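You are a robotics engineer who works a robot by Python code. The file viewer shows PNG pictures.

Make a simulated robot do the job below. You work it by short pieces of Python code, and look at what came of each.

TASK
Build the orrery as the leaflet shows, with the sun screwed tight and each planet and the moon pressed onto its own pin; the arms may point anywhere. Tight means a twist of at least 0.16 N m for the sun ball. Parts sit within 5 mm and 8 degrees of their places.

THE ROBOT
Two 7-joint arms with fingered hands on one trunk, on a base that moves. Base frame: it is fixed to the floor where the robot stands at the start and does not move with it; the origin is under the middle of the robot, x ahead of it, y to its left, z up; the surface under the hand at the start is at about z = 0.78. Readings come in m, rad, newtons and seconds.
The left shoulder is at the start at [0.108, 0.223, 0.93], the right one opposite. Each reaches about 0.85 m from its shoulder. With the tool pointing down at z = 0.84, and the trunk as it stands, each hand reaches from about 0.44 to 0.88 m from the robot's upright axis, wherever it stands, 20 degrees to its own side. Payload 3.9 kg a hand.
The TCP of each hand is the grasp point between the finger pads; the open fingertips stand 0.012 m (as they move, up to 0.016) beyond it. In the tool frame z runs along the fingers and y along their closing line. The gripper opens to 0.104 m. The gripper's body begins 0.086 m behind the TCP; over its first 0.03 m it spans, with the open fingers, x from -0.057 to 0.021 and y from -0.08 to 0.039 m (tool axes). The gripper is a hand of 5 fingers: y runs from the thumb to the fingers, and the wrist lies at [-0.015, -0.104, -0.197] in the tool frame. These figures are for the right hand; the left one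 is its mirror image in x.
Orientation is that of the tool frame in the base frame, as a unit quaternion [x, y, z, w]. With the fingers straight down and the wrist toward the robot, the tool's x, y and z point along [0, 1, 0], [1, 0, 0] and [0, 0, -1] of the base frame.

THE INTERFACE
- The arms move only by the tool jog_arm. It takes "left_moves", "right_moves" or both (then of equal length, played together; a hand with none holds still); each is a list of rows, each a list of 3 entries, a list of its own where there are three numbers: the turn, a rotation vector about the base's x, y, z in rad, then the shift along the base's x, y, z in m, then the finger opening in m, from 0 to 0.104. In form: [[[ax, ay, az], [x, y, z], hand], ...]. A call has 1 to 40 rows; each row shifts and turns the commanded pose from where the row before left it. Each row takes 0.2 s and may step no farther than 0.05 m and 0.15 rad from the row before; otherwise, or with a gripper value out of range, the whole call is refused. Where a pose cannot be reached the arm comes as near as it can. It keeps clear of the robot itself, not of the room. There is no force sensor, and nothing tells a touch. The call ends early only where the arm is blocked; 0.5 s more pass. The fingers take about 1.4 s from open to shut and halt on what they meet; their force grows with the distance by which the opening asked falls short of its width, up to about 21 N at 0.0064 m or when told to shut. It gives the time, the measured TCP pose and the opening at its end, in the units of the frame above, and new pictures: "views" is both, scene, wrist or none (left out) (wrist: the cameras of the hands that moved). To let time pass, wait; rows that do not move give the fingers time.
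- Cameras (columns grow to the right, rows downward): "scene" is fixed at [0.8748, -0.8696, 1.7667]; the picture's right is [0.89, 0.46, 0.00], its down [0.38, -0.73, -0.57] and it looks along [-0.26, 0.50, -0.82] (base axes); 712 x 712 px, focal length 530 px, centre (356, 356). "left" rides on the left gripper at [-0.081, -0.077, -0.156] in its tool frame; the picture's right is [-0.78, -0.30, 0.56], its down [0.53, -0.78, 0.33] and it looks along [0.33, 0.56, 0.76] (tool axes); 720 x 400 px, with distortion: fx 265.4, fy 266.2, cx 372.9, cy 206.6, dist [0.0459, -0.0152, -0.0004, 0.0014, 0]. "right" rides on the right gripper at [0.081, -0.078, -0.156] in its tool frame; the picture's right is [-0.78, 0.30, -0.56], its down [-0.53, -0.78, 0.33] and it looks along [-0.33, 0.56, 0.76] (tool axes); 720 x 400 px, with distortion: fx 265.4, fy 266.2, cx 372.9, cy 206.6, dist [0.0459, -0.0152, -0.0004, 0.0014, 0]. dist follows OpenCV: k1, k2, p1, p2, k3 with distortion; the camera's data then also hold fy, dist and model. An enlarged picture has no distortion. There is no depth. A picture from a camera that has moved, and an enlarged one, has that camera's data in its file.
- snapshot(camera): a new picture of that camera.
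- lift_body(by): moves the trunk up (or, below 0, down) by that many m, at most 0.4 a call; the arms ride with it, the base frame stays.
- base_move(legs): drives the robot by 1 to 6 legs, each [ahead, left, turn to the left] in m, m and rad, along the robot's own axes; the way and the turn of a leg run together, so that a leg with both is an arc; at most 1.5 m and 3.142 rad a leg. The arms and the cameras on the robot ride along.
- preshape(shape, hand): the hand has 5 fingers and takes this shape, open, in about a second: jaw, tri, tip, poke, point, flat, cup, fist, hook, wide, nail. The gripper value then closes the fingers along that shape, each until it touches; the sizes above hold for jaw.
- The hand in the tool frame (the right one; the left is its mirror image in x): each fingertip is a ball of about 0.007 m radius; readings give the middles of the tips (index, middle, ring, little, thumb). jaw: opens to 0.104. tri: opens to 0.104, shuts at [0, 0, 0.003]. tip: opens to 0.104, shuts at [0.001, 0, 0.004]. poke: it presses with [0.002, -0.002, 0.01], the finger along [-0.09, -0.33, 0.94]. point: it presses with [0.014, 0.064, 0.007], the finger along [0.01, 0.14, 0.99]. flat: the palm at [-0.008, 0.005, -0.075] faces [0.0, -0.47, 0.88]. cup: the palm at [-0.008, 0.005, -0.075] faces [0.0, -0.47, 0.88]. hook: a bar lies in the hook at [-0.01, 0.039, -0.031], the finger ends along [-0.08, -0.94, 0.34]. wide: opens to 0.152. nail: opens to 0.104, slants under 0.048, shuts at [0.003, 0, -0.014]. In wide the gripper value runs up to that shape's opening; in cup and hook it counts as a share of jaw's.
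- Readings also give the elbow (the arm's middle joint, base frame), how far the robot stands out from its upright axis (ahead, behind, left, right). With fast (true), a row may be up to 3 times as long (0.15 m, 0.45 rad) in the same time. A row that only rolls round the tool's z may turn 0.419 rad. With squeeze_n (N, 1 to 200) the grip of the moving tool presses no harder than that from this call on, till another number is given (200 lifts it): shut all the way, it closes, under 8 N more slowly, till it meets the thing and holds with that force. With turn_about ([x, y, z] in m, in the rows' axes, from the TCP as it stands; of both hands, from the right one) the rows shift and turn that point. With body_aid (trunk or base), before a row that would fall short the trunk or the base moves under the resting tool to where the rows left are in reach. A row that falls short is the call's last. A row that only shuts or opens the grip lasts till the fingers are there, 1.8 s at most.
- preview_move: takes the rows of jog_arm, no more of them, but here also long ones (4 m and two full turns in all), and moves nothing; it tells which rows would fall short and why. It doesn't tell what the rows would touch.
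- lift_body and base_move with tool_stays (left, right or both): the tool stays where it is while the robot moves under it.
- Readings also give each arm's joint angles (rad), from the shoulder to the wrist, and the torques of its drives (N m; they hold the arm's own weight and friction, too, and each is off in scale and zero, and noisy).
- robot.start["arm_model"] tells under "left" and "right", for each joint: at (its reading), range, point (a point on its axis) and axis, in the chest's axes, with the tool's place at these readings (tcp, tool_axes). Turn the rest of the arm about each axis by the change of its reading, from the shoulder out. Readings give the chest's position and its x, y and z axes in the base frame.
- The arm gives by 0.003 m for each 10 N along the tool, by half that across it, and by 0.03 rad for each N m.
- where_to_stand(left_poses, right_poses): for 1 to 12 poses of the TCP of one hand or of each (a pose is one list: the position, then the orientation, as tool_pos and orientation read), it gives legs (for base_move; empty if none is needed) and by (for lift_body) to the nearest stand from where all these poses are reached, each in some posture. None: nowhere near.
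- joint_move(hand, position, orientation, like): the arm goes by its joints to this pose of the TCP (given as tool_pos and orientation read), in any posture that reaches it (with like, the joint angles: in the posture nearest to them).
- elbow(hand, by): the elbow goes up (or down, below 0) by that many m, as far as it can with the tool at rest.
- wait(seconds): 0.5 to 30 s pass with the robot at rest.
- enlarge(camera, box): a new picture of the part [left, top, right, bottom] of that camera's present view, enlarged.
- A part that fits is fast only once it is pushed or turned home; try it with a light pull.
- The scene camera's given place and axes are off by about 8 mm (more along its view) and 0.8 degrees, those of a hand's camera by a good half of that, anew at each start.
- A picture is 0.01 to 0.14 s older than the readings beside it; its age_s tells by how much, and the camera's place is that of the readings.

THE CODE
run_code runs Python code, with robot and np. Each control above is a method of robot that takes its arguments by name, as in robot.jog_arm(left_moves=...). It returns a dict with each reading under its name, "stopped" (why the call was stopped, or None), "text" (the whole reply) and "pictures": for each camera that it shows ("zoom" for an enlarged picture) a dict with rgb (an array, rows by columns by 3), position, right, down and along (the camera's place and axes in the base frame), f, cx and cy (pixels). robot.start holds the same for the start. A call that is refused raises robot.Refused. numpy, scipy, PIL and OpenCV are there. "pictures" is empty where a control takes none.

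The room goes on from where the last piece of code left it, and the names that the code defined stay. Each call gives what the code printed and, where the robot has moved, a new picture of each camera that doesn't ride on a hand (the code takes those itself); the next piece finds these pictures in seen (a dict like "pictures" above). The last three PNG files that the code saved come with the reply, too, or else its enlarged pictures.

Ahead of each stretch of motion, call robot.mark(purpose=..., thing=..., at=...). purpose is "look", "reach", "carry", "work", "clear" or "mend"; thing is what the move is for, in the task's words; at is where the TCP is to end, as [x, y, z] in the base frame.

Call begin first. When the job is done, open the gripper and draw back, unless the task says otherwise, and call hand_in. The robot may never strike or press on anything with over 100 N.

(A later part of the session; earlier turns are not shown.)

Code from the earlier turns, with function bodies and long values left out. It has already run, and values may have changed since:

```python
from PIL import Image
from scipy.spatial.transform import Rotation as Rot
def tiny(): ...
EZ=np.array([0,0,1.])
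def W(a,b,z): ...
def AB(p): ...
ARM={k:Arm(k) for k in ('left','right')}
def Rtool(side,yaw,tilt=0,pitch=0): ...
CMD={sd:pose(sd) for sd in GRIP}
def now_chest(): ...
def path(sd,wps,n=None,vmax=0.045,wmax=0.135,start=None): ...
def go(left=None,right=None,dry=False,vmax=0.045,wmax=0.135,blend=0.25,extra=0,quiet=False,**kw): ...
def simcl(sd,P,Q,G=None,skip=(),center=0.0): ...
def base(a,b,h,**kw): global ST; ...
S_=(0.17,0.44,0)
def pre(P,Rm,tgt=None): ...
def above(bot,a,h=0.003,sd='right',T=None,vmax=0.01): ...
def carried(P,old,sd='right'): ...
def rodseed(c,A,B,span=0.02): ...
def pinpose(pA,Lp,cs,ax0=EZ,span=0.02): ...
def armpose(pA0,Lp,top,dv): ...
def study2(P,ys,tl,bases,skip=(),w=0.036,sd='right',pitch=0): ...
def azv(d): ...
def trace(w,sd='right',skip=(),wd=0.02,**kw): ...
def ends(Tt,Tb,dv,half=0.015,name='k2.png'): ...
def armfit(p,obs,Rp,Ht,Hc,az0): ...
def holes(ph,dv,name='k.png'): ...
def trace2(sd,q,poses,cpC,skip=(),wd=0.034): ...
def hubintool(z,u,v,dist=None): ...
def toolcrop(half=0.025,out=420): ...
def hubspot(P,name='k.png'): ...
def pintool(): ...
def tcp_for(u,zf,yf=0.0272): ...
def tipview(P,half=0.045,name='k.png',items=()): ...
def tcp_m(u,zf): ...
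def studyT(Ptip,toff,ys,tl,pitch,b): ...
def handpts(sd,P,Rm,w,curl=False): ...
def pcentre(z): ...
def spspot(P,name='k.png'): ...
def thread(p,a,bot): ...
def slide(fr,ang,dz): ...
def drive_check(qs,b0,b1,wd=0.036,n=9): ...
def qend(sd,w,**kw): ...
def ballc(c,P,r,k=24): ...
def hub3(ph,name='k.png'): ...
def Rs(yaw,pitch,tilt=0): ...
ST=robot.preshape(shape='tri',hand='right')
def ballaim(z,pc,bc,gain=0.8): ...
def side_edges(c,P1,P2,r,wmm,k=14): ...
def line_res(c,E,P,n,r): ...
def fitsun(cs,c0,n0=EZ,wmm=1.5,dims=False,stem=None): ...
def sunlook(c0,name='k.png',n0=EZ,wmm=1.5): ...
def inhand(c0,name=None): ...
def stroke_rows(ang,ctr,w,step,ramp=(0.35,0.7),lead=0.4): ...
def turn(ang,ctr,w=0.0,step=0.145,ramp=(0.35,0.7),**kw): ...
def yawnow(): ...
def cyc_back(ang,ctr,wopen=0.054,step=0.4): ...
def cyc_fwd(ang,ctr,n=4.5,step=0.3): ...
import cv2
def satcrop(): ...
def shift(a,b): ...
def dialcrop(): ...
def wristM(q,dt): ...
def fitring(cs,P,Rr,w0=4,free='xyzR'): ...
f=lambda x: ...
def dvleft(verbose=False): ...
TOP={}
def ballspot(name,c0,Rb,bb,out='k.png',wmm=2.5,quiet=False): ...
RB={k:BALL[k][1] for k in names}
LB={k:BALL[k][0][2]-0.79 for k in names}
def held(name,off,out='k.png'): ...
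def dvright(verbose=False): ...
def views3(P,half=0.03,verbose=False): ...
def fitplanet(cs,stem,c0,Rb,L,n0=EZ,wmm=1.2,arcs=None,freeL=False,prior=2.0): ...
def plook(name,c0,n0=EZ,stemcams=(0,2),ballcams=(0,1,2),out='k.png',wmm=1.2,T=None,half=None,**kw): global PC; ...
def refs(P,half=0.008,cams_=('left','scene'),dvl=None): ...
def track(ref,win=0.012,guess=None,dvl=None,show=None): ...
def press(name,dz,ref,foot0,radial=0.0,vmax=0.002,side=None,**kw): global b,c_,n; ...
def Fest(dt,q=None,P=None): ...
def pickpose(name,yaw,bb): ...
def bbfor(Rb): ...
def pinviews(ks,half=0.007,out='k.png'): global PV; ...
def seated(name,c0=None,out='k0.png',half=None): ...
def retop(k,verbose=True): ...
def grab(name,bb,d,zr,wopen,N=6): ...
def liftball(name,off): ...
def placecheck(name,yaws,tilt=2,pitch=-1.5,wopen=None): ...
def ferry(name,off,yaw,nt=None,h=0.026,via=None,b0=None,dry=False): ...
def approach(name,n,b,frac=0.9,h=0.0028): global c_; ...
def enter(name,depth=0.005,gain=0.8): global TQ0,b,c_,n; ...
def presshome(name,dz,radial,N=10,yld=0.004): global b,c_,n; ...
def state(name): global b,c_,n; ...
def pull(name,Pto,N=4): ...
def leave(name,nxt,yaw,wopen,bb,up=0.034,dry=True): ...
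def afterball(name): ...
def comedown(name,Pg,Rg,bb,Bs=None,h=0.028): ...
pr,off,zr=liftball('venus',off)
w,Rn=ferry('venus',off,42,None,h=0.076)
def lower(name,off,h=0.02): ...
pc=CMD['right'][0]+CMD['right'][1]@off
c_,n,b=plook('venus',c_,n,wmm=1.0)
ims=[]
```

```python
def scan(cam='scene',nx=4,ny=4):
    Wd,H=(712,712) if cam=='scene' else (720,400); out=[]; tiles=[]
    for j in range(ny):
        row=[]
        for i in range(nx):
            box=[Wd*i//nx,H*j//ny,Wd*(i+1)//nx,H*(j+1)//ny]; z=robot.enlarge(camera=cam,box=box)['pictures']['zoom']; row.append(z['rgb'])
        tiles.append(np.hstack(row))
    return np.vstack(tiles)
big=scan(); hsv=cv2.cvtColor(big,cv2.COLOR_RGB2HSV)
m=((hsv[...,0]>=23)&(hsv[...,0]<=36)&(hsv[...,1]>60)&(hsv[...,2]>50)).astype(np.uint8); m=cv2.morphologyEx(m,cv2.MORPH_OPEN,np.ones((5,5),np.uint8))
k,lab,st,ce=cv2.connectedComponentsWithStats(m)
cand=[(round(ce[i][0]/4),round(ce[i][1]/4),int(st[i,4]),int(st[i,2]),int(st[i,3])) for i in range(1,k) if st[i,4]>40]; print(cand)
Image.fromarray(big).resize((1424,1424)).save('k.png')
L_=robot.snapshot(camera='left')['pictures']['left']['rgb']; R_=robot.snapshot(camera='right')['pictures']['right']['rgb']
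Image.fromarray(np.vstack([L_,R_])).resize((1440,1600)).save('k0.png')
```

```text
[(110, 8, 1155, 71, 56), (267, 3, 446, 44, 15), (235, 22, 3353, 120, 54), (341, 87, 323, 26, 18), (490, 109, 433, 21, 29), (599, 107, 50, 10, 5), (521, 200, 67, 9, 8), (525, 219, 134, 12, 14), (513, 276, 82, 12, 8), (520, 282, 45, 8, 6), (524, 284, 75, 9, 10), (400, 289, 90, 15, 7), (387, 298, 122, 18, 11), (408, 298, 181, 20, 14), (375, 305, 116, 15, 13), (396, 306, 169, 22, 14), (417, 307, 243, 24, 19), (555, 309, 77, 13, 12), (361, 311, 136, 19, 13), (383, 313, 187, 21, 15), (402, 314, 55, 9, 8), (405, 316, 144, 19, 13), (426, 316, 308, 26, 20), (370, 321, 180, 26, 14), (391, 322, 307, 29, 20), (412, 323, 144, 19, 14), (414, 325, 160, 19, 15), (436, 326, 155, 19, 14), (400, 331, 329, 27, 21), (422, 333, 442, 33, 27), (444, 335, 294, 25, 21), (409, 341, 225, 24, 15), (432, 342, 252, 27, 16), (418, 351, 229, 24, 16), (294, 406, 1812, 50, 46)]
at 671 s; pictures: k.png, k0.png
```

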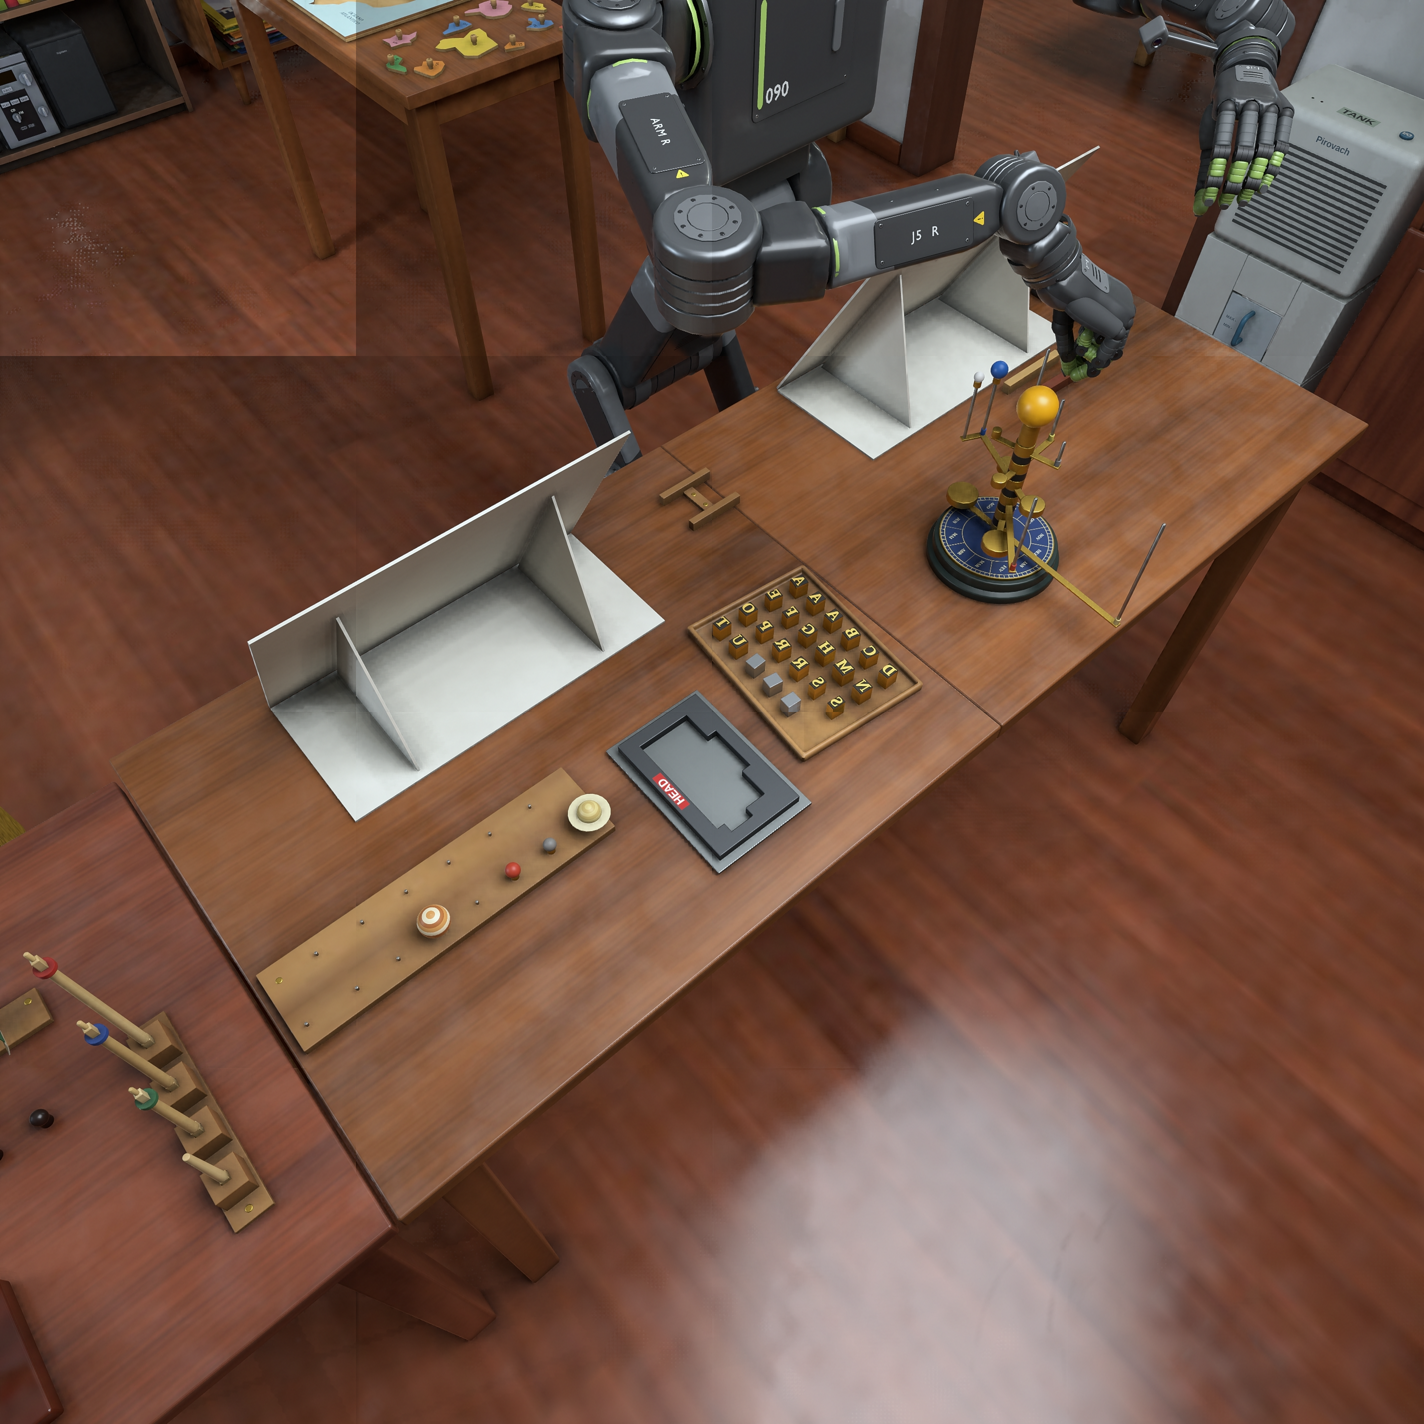

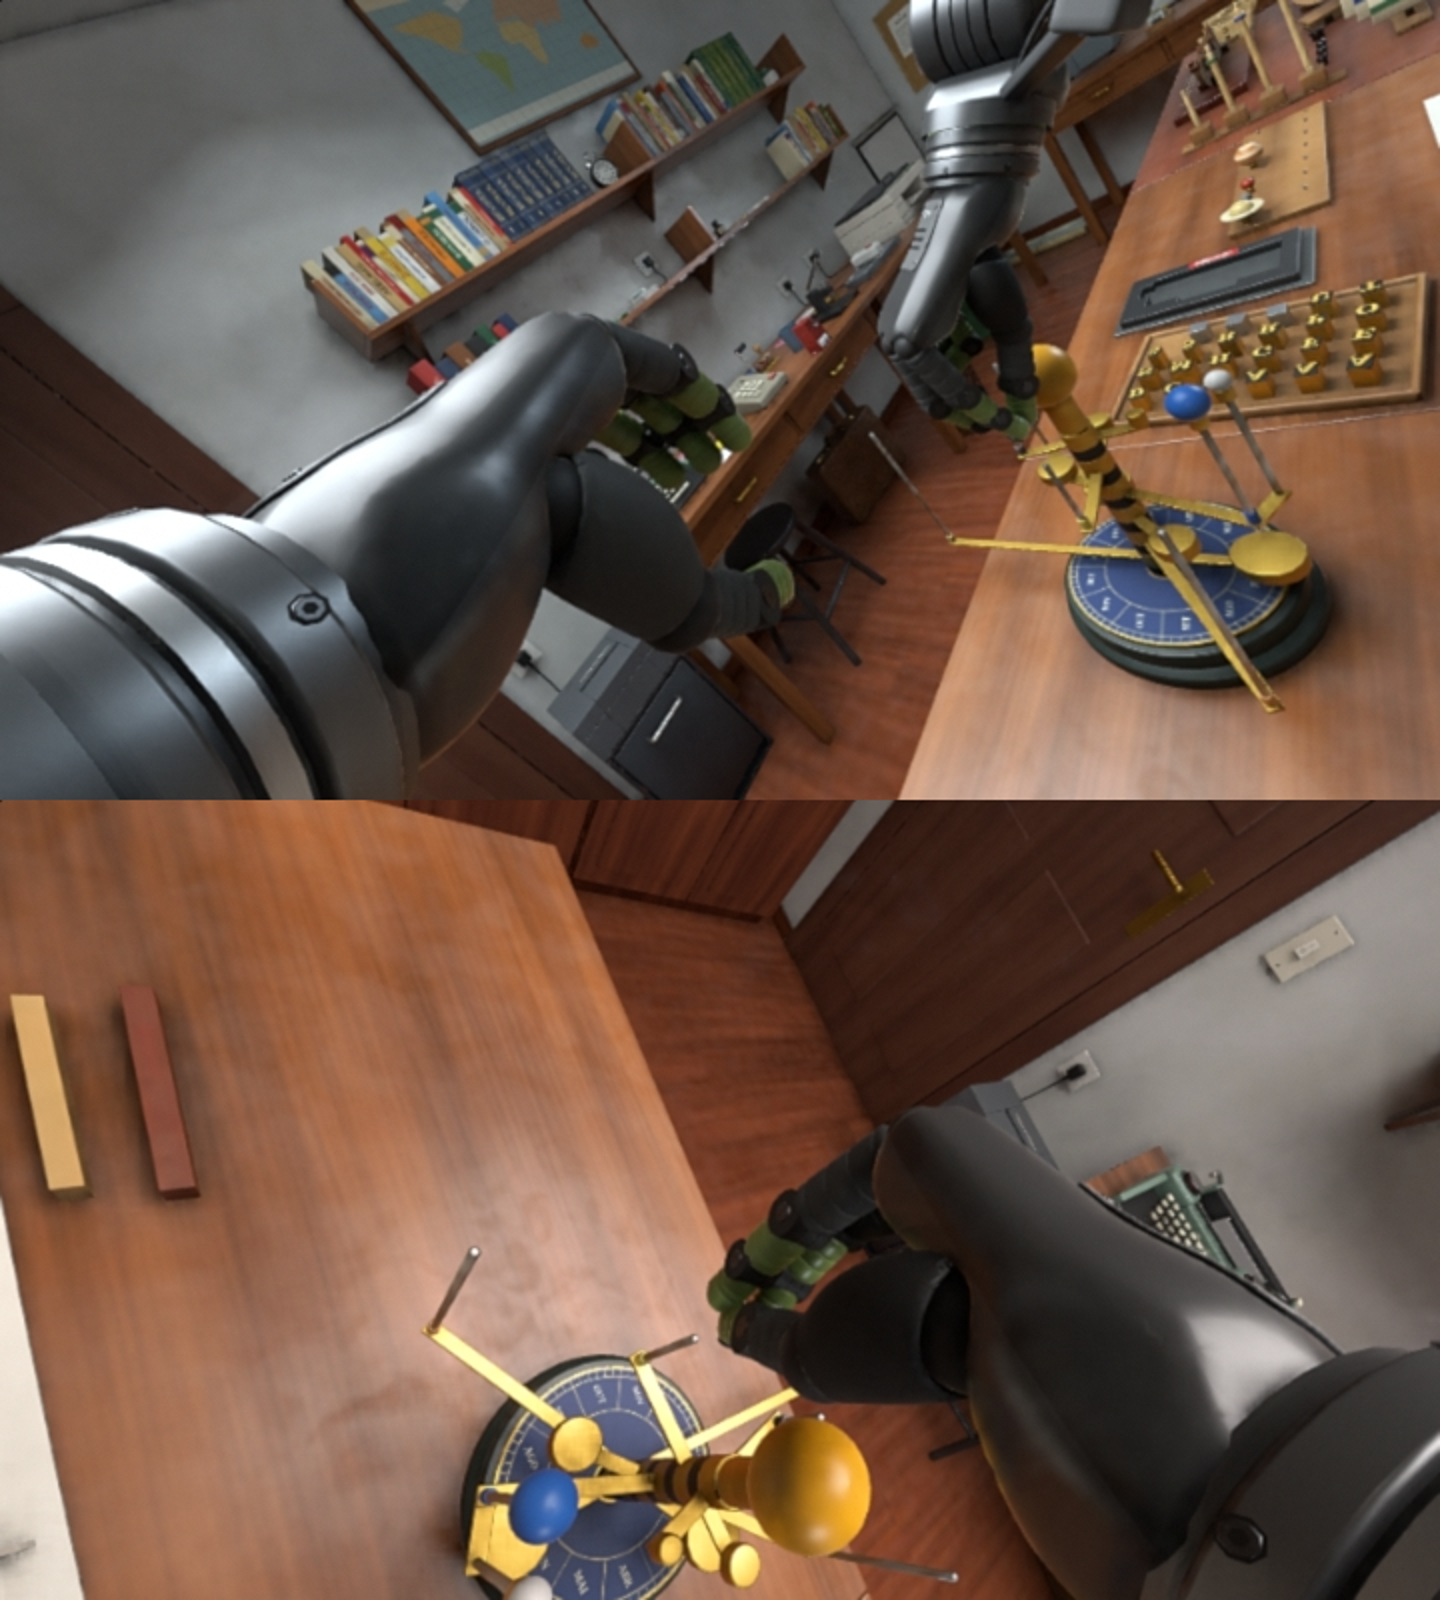

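```python
import os,glob
fs=sorted(glob.glob('*.png'),key=os.path.getmtime); print(len(fs),fs[-60:])
ims=[]
for box in ([400,90,580,190],[400,190,580,290],[360,290,540,390],[480,30,660,130]):
    ims.append(robot.enlarge(camera='left',box=box)['pictures']['zoom']['rgb'])
im=np.vstack([np.hstack(ims[:2]),np.hstack(ims[2:])]); Image.fromarray((255*(im/255.)**0.6).astype(np.uint8)).save('k.png')
```

```text
28 ['z1.png', 'z2.png', 'z3.png', 's1.png', 's3.png', 'leaf.png', 's4.png', 'l1.png', 'l2.png', 'b1.png', 'b2.png', 'b3.png', 'r2.png', 'r3.png', 'r1.png', 'leaf2.png', 'o.png', 's2.png', 's.png', 'l.png', 'r.png', 'p.png', 'k3.png', 'k1.png', 'k2.png', 't.png', 'k.png', 'k0.png']
at 673 s; pictures: k.png
```

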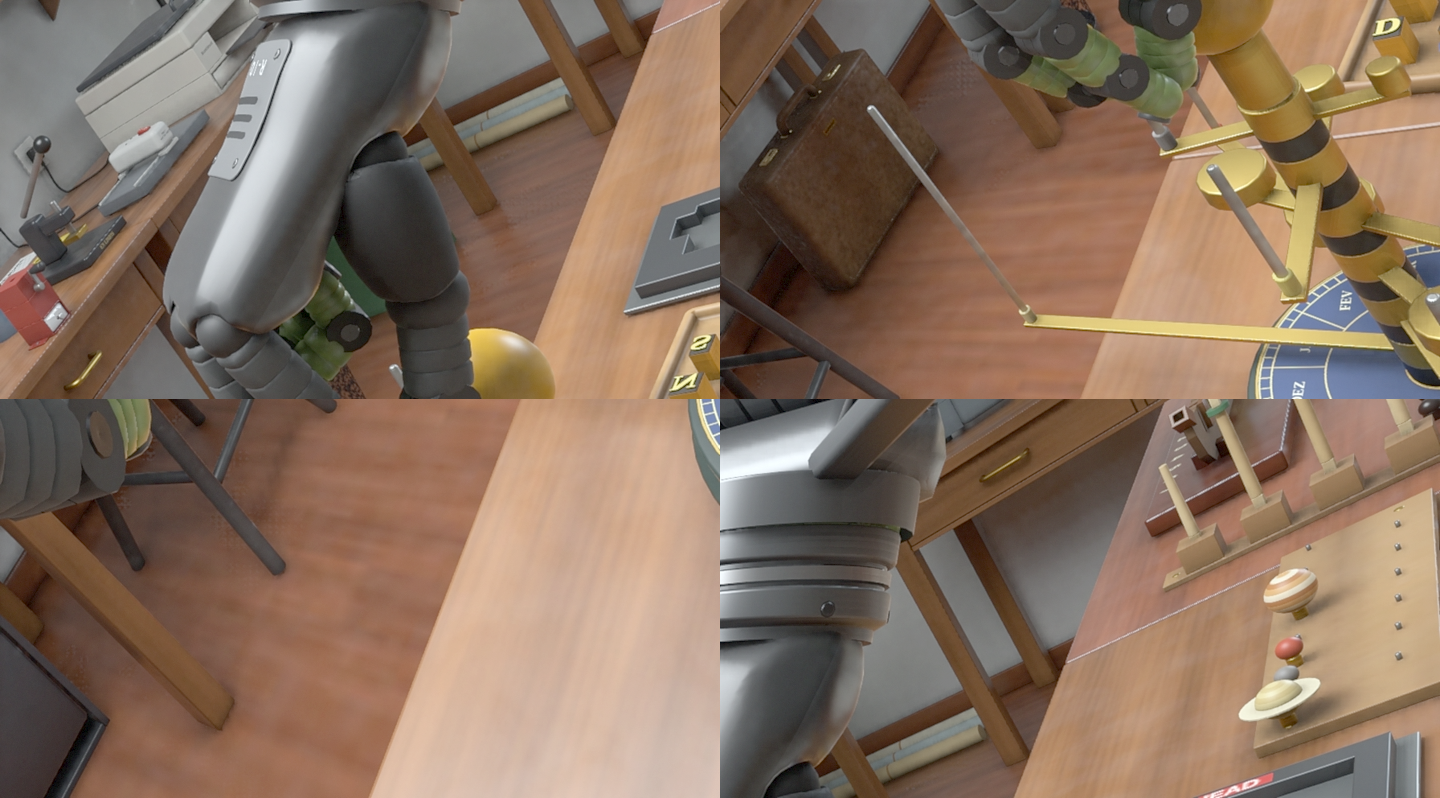

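```python
ims=[]
for box in ([335,275,465,405],[225,205,355,335],[115,300,245,430],[0,380,180,560]):
    ims.append(robot.enlarge(camera='scene',box=box)['pictures']['zoom']['rgb'])
im=np.vstack([np.hstack(ims[:2]),np.hstack(ims[2:])]); Image.fromarray((255*(im/255.)**0.7).astype(np.uint8)).save('k.png')
for z_ in (0.012,0.03,0.06,0.1):
  for pit in (28,0):
    Rq=Rtool('right',0,0,pit); Pq=W(-0.1,0.2,z_)
    r=robot.where_to_stand(right_poses=[Pq.tolist()+Rot.from_matrix(Rq).as_quat().tolist()]); print(z_,pit,r['text'][:200])
```

```text
0.012 28 legs: None
by: None
0.012 0 legs: None
by: None
0.03 28 legs: None
by: None
0.03 0 legs: None
by: None
0.06 28 legs: None
by: None
0.06 0 legs: None
by: None
0.1 28 legs: None
by: None
0.1 0 legs: None
by: None
at 677 s; pictures: scene, k.png
```

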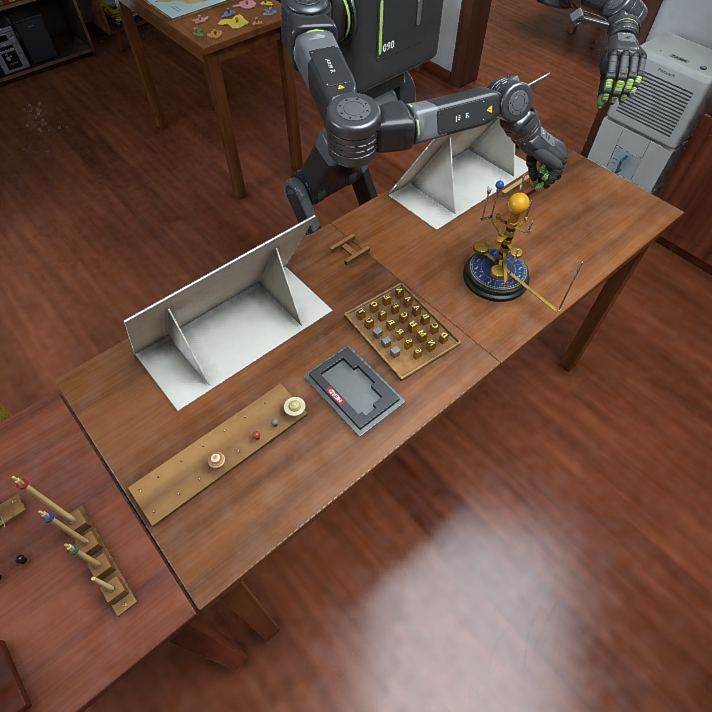

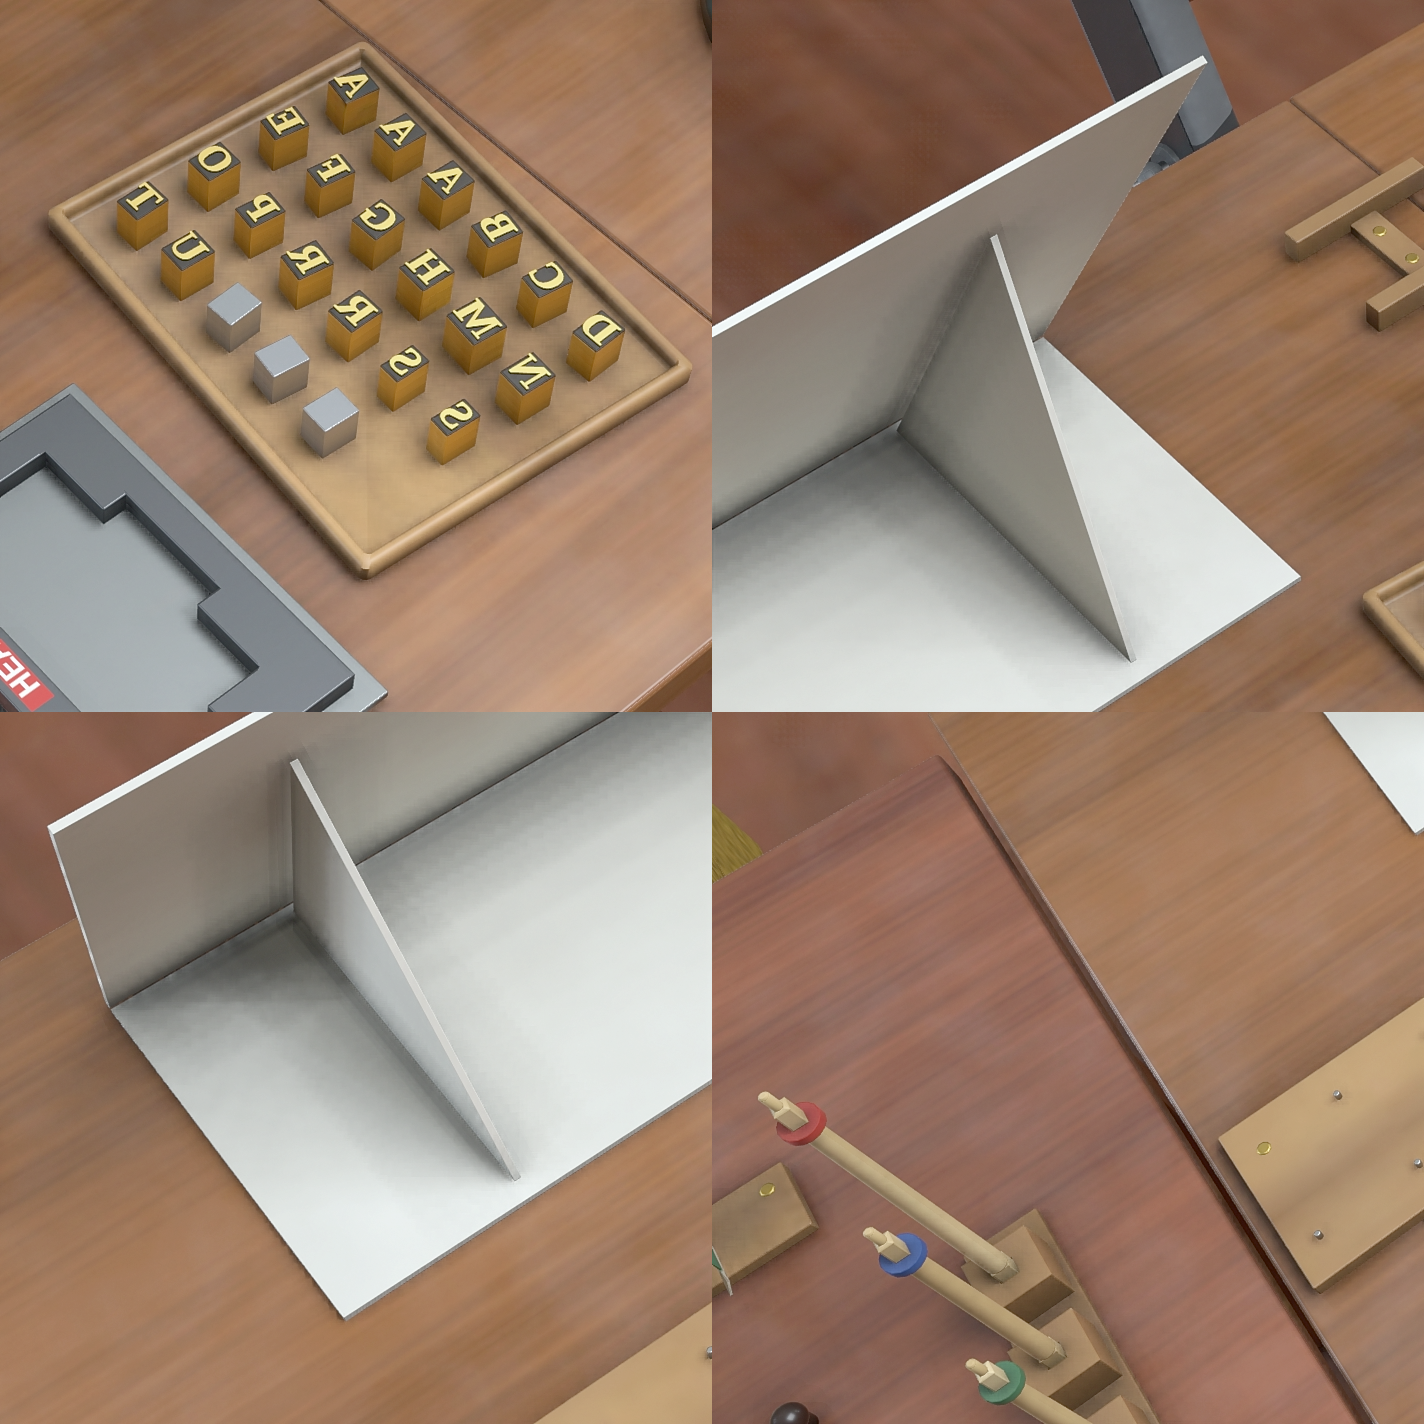

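```python
P,Rm=CMD['right']
Rl=Rs(195,24,-3); Pl=W(0.50,0.17,1.03)
w=[(P+0.06*EZ,Rm,0.02),(W(0.60,0.33,1.10),Rs(110,12,0),0.03),(Pl,Rl,0.03)]
trace(w,skip=('pvenus',),wd=0.03)
A=ARM['right']; best=0
for q4 in (0.03,0.1,0.2,0.3,0.4):
    q=np.array([0,0,0,q4,0,0,0.]); t,R_,pts,axs=A.fk(q); print(q4,np.linalg.norm(pts[5]-pts[1]).round(4),np.linalg.norm(t-pts[1]).round(4),pts[1].round(3))
print(robot.start['chest position'],robot.start['chest axes'],robot.start['trunk travel left (down, up)'])
```

```text
[0.673 0.458 1.064] True [ 1.47  0.48 -1.45  1.7   1.18 -1.05  0.57] [0.48 0.09 1.23] 0.149@8 0.042 BsunF
[0.673 0.457 1.09 ] True [ 1.52  0.47 -1.43  1.68  1.27 -1.08  0.5 ] [0.48 0.09 1.25] 0.162@8 0.060 BsunF
[0.67  0.452 1.092] True [ 1.53  0.48 -1.42  1.65  1.38 -1.08  0.29] [0.48 0.09 1.25] 0.164@8 0.060 BsunF
[0.664 0.442 1.095] True [ 1.53  0.49 -1.41  1.63  1.49 -1.1   0.09] [0.48 0.09 1.25] 0.163@8 0.059 BsunF
[0.656 0.428 1.097] True [ 1.53  0.52 -1.39  1.62  1.58 -1.14 -0.1 ] [0.48 0.08 1.25] 0.161@8 0.059 BsunF
[0.647 0.411 1.098] True [ 1.53  0.54 -1.37  1.62  1.67 -1.2  -0.27] [0.47 0.07 1.25] 0.158@8 0.060 BsunF
[0.636 0.392 1.099] True [ 1.52  0.57 -1.36  1.62  1.74 -1.26 -0.44] [0.47 0.06 1.25] 0.156@8 0.059 BsunF
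[0.625 0.372 1.099] True [ 1.52  0.6  -1.35  1.63  1.8  -1.33 -0.59] [0.46 0.06 1.25] 0.154@8 0.063 BsunF
[0.614 0.353 1.1  ] True [ 1.52  0.63 -1.34  1.64  1.85 -1.41 -0.73] [0.46 0.05 1.25] 0.153@8 0.072 BsunF
[0.604 0.336 1.1  ] True [ 1.52  0.65 -1.34  1.64  1.89 -1.48 -0.86] [0.46 0.04 1.25] 0.153@8 0.084 BsunF
[0.595 0.321 1.1  ] True [ 1.52  0.67 -1.33  1.67  1.91 -1.54 -0.99] [0.45 0.04 1.25] 0.152@8 0.096 BsunF
[0.586 0.307 1.098] True [ 1.51  0.71 -1.32  1.7   1.92 -1.58 -1.12] [0.44 0.03 1.25] 0.150@8 0.110 BsunF
[0.577 0.292 1.095] True [ 1.51  0.74 -1.32  1.74  1.93 -1.62 -1.24] [0.44 0.02 1.25] 0.148@8 0.124 BsunF
[0.568 0.277 1.091] True [ 1.49  0.78 -1.32  1.79  1.93 -1.66 -1.37] [0.43 0.01 1.25] 0.146@8 0.135 BmoonF
[0.559 0.262 1.085] True [ 1.48  0.82 -1.31  1.83  1.92 -1.69 -1.5 ] [ 0.42 -0.    1.25] 0.145@8 0.147 BmoonF
[0.55  0.248 1.078] True [ 1.47  0.86 -1.31  1.88  1.91 -1.72 -1.64] [ 0.41 -0.01  1.24] 0.144@8 0.160 BmoonF
[0.54  0.233 1.071] True [ 1.45  0.91 -1.32  1.93  1.89 -1.75 -1.77] [ 0.4  -0.02  1.24] 0.144@8 0.161 leaf
[0.531 0.218 1.062] True [ 1.43  0.96 -1.32  1.99  1.86 -1.77 -1.91] [ 0.39 -0.03  1.24] 0.145@8 0.163 leaf
[0.522 0.203 1.053] True [ 1.41  1.01 -1.33  2.04  1.82 -1.78 -2.06] [ 0.37 -0.04  1.24] 0.148@8 0.170 leaf
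[0.512 0.188 1.043] True [ 1.39  1.07 -1.33  2.09  1.77 -1.78 -2.21] [ 0.36 -0.05  1.23] 0.153@8 0.147 leaf
[0.504 0.177 1.035] True [ 1.37  1.12 -1.34  2.14  1.73 -1.78 -2.33] [ 0.34 -0.06  1.23] 0.143@26 0.129 leaf
[0.5  0.17 1.03] True [ 1.36  1.15 -1.35  2.16  1.7  -1.78 -2.4 ] [ 0.33 -0.06  1.23] 0.133@26 0.119 leaf
0.03 0.6305 0.8521 [ 0.038 -0.221  0.001]
0.1 0.6312 0.8535 [ 0.038 -0.221  0.001]
0.2 0.6308 0.8538 [ 0.038 -0.221  0.001]
0.3 0.6289 0.8522 [ 0.038 -0.221  0.001]
0.4 0.6254 0.8485 [ 0.038 -0.221  0.001]
[0.0722, -0.0009, 0.9431] [[0.9378, 0.0007, -0.3472], [0.0, 1.0, 0.002], [0.3472, -0.0019, 0.9378]] [-0.075, 0.316]
at 677 s; pictures: none, as the robot has not moved
```

```python
import inspect
s=robot.snapshot(camera='scene')['pictures']['scene']
Image.fromarray(s['rgb']).resize((1424,1424),Image.LANCZOS).save('s.png')
```

```text
at 679 s; pictures: s.png
```

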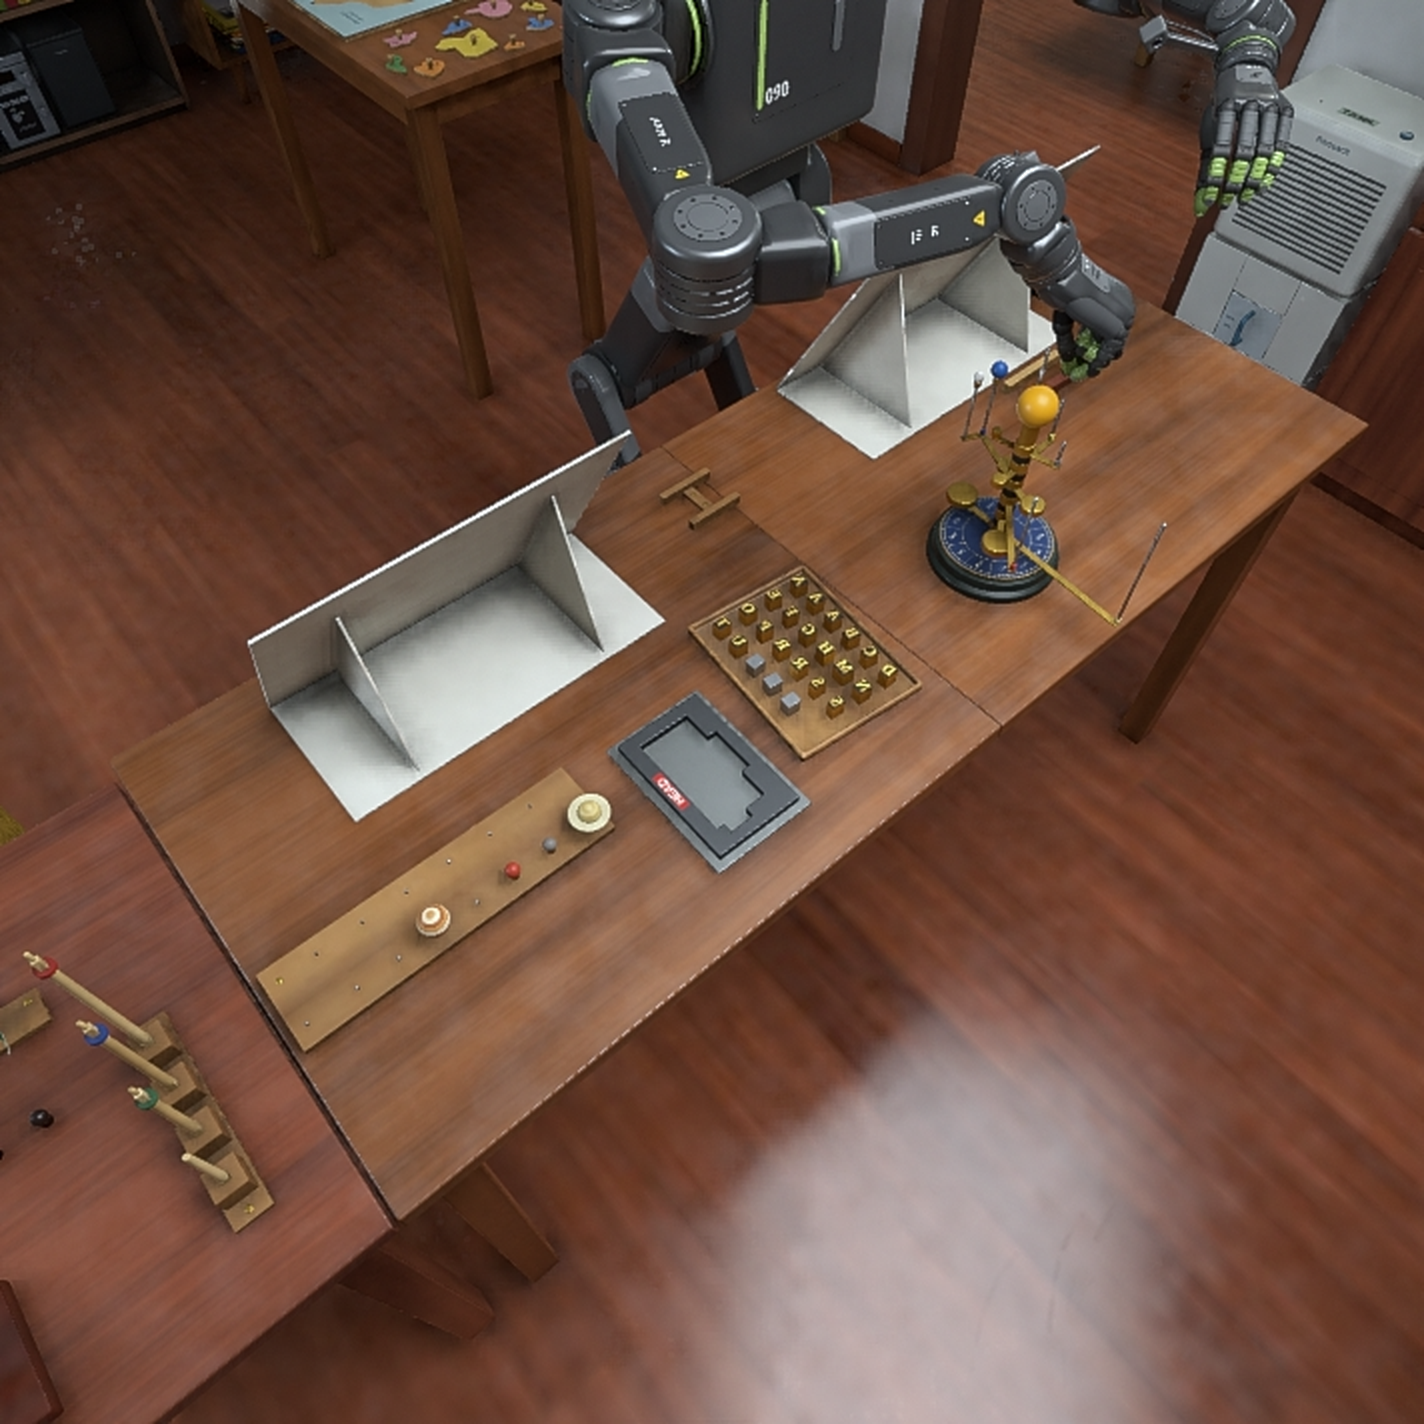

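```python
robot.mark(purpose='mend',thing='Venus (find the dropped ball)',at=w[-1][0].tolist())
r=go(right=w)
z=robot.snapshot(camera='right')['pictures']['right']
Image.fromarray(z['rgb']).resize((1440,800),Image.LANCZOS).save('r.png')
im=scan('right',3,3); print(im.shape); Image.fromarray(im).save('r2.png')
```

```text
t 685.0
 right [0.4998 0.1692 1.0294] w 0.0286 err mm [-0.2 -0.8 -0.6] deg [-0.   0.2  0.2] el [ 0.33 -0.07  1.23] cl 0.133 q [ 1.31  1.14 -1.3   2.16  1.69 -1.8  -2.4 ]
(1197, 2160, 3)
at 685 s; pictures: scene, r.png
```

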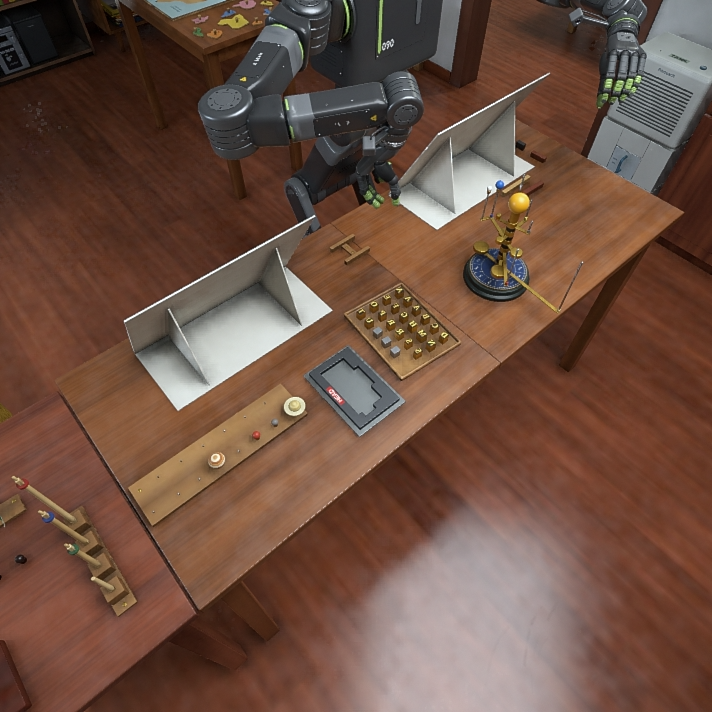

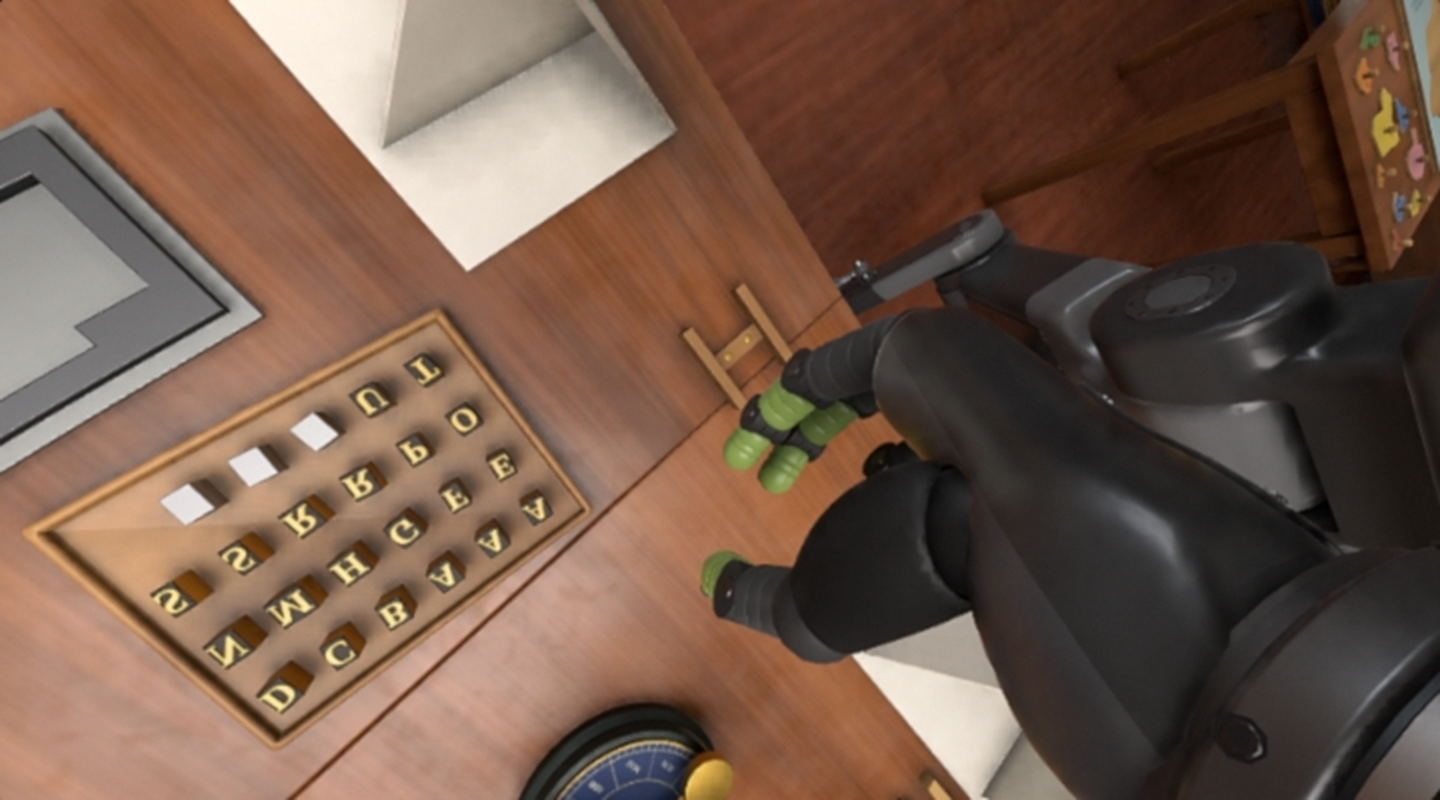

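```python
import time
t0=robot.snapshot(camera='scene'); print(t0['text'][:300]); time.sleep(1.5)
t1=robot.snapshot(camera='scene'); print(t1['text'][:300])
print(t0.keys())
Image.fromarray(im[:600,1000:]).save('r2.png')
zl=robot.snapshot(camera='left')['pictures']['left']
Image.fromarray(zl['rgb']).resize((1440,800),Image.LANCZOS).save('l.png')
```

```text
taken
taken
dict_keys(['stopped', 'text', 'taken', 'pictures'])
at 685 s; pictures: r2.png, l.png
```

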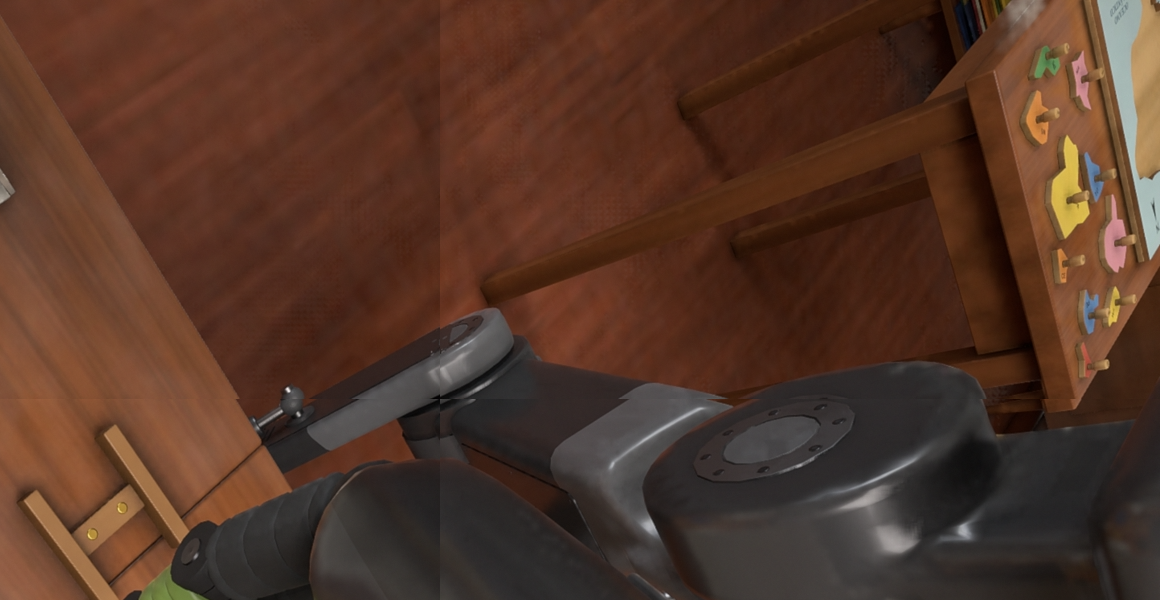

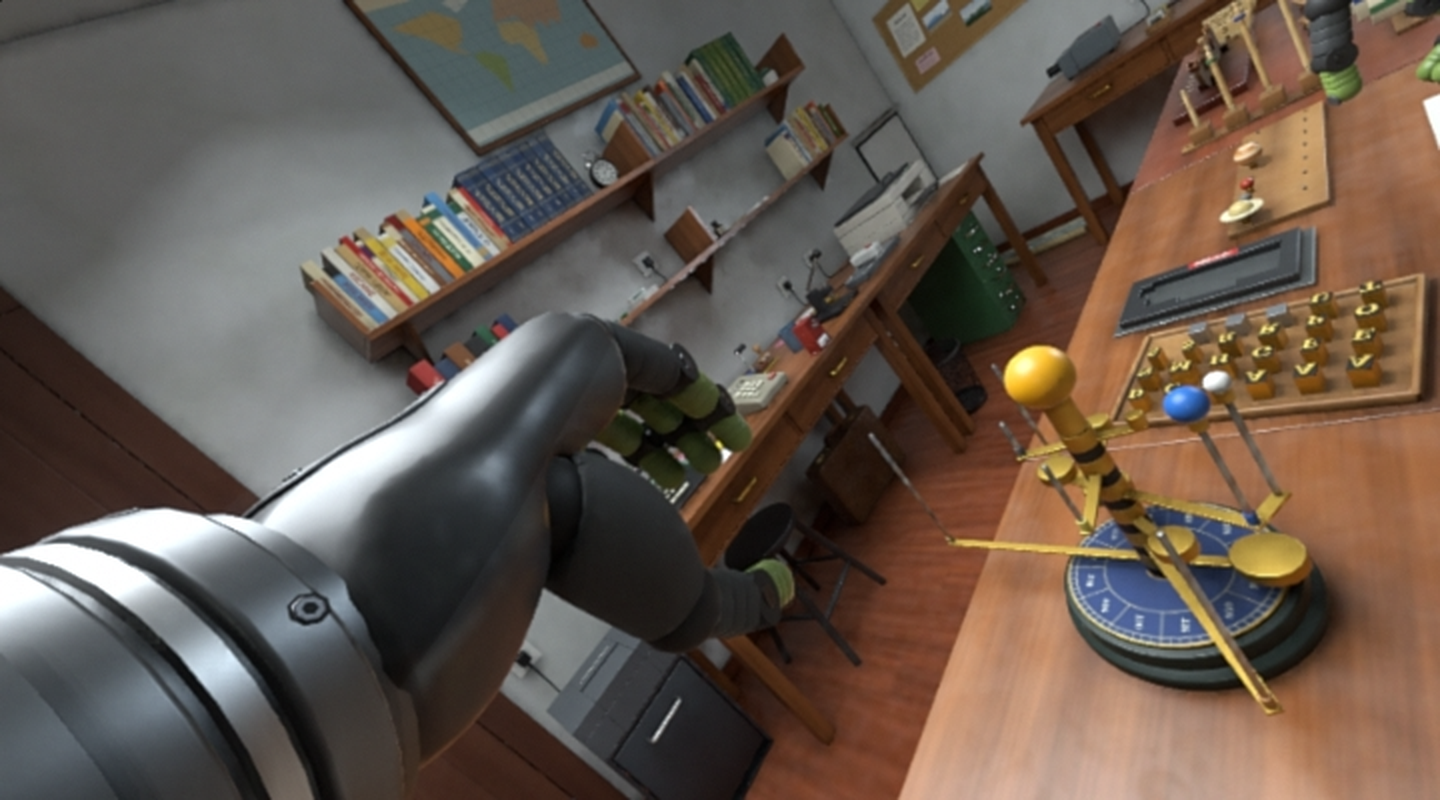

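```python
print(ST['text'])
cp,C=now_chest(); print(AB(cp),C.round(3))
tiny()
```

```text
clock: 685.0
left_tool_pos: [0.8601, 0.3456, 1.1465]
left_orientation: [0.94, 0.107, 0.036, 0.322]
left_width: 0.0453
left_shape: jaw
left_fingertips: [[-0.0052, 0.0301, 0.0033], [0.0116, 0.0286, 0.0045], [0.0277, 0.0299, 0.0003], [0.0423, 0.0322, -0.0121], [0.0, -0.0301, 0.0028]]
left_joint angles: [0.876, 1.161, -0.782, 1.862, 2.054, -0.6, -0.709]
left_joint torques: [10.87, 6.51, 7.16, 1.5, 0.54, 0.83, 0.08]
left_elbow: [0.6443, 0.7794, 1.1814]
right_tool_pos: [0.5268, -0.0303, 1.0294]
right_orientation: [-0.653, 0.728, -0.137, 0.156]
right_width: 0.0286
right_shape: tri
right_fingertips: [[0.0084, 0.022, 0.0036], [-0.0085, 0.0214, 0.0045], [-0.0249, -0.0071, -0.0548], [-0.0358, -0.0085, -0.062], [-0.0002, -0.0218, 0.0037]]
right_joint angles: [1.314, 1.136, -1.304, 2.161, 1.691, -1.796, -2.396]
right_joint torques: [7.78, 1.46, 5.9, 1.69, 0.36, -0.08, 0.06]
right_elbow: [0.2849, -0.1876, 1.2289]
right joints allow a turn about the tool's z of: [2.443, -1.047]
trunk travel left (down, up): [-0.375, 0.017]
robot x, y, heading: [0.3273, 0.3453, -0.384]
stands out: [0.549, 0.312, 0.594, 0.582]
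chest position: [0.3016, 0.3578, 1.2633]
chest axes: [[0.927, -0.3749, -0.0019], [0.3749, 0.927, -0.0001], [0.0018, -0.0006, 1.0]]
[0.1456 0.4447 1.2633] [[ 0.927  0.375  0.002]
 [-0.375  0.927 -0.001]
 [-0.002 -0.     1.   ]]
at 685 s; pictures: t.png
```

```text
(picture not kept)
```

```python
def wts(sd,P,Rm):
    try:
        r=robot.where_to_stand(**{sd+'_poses':[list(map(float,P))+list(map(float,Rot.from_matrix(Rm).as_quat()))]})
        return r['text'].replace('\n',' ')[:200]
    except Exception as e: return 'EXC '+str(e)[:200]
for z in [0.5,0.4,0.3,0.25,0.2,0.15,0.1,0.05,0.015]:
    for pitch in [0,25]:
        print(z,pitch,wts('right',W(-0.3,-0.1,z),Rs(0,pitch)))
tiny()
```

```text
0.5 0 legs: [[-0.3, -0.225, 0.0]] by: -0.2
0.5 25 legs: [[-0.225, -0.15, 0.0]] by: -0.2
0.4 0 legs: [[-0.375, -0.15, 0.0]] by: -0.3
0.4 25 legs: [[-0.3, -0.075, 0.0]] by: -0.3
0.3 0 legs: [[-0.45, -0.225, 0.0]] by: -0.3
0.3 25 legs: [[-0.375, -0.15, 0.0]] by: -0.3
0.25 0 legs: [[-0.6, -0.225, 0.0]] by: -0.3
0.25 25 legs: [[-0.45, -0.225, 0.0]] by: -0.3
0.2 0 legs: [[-0.675, -0.3, 0.0]] by: -0.3
0.2 25 legs: [[-0.525, -0.225, 0.0]] by: -0.3
0.15 0 legs: [[-0.675, -0.3, 0.0]] by: -0.3
0.15 25 legs: [[-0.525, -0.225, 0.0]] by: -0.3
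0.1 0 legs: None by: None
0.1 25 legs: None by: None
0.05 0 legs: None by: None
0.05 25 legs: None by: None
0.015 0 legs: None by: None
0.015 25 legs: None by: None
at 685 s; pictures: scene, t.png
```

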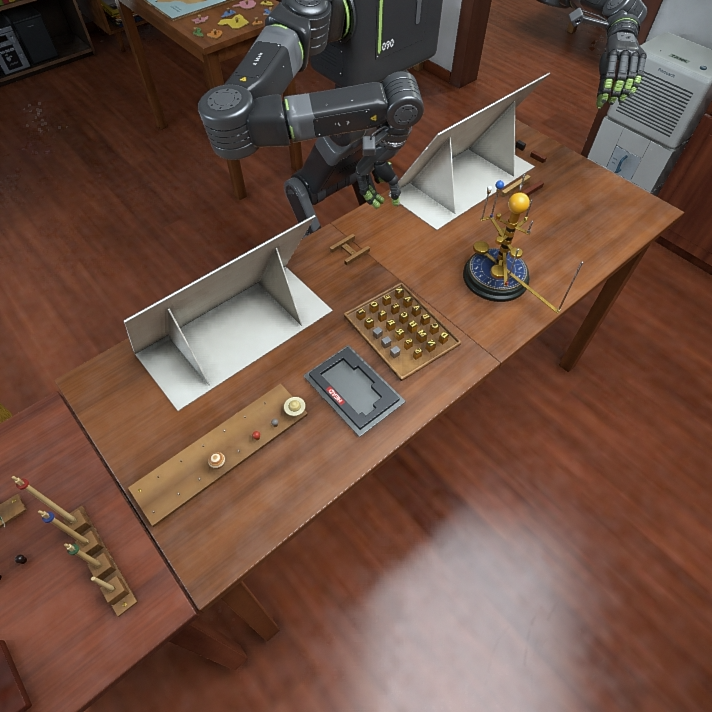

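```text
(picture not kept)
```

```python
from matplotlib.path import Path as MPath
```

```text
Traceback (most recent call last):
  File "code364", line 1, in <module>
    from matplotlib.path import Path as MPath
ModuleNotFoundError: No module named 'matplotlib'
at 685 s; pictures: none, as the robot has not moved
```

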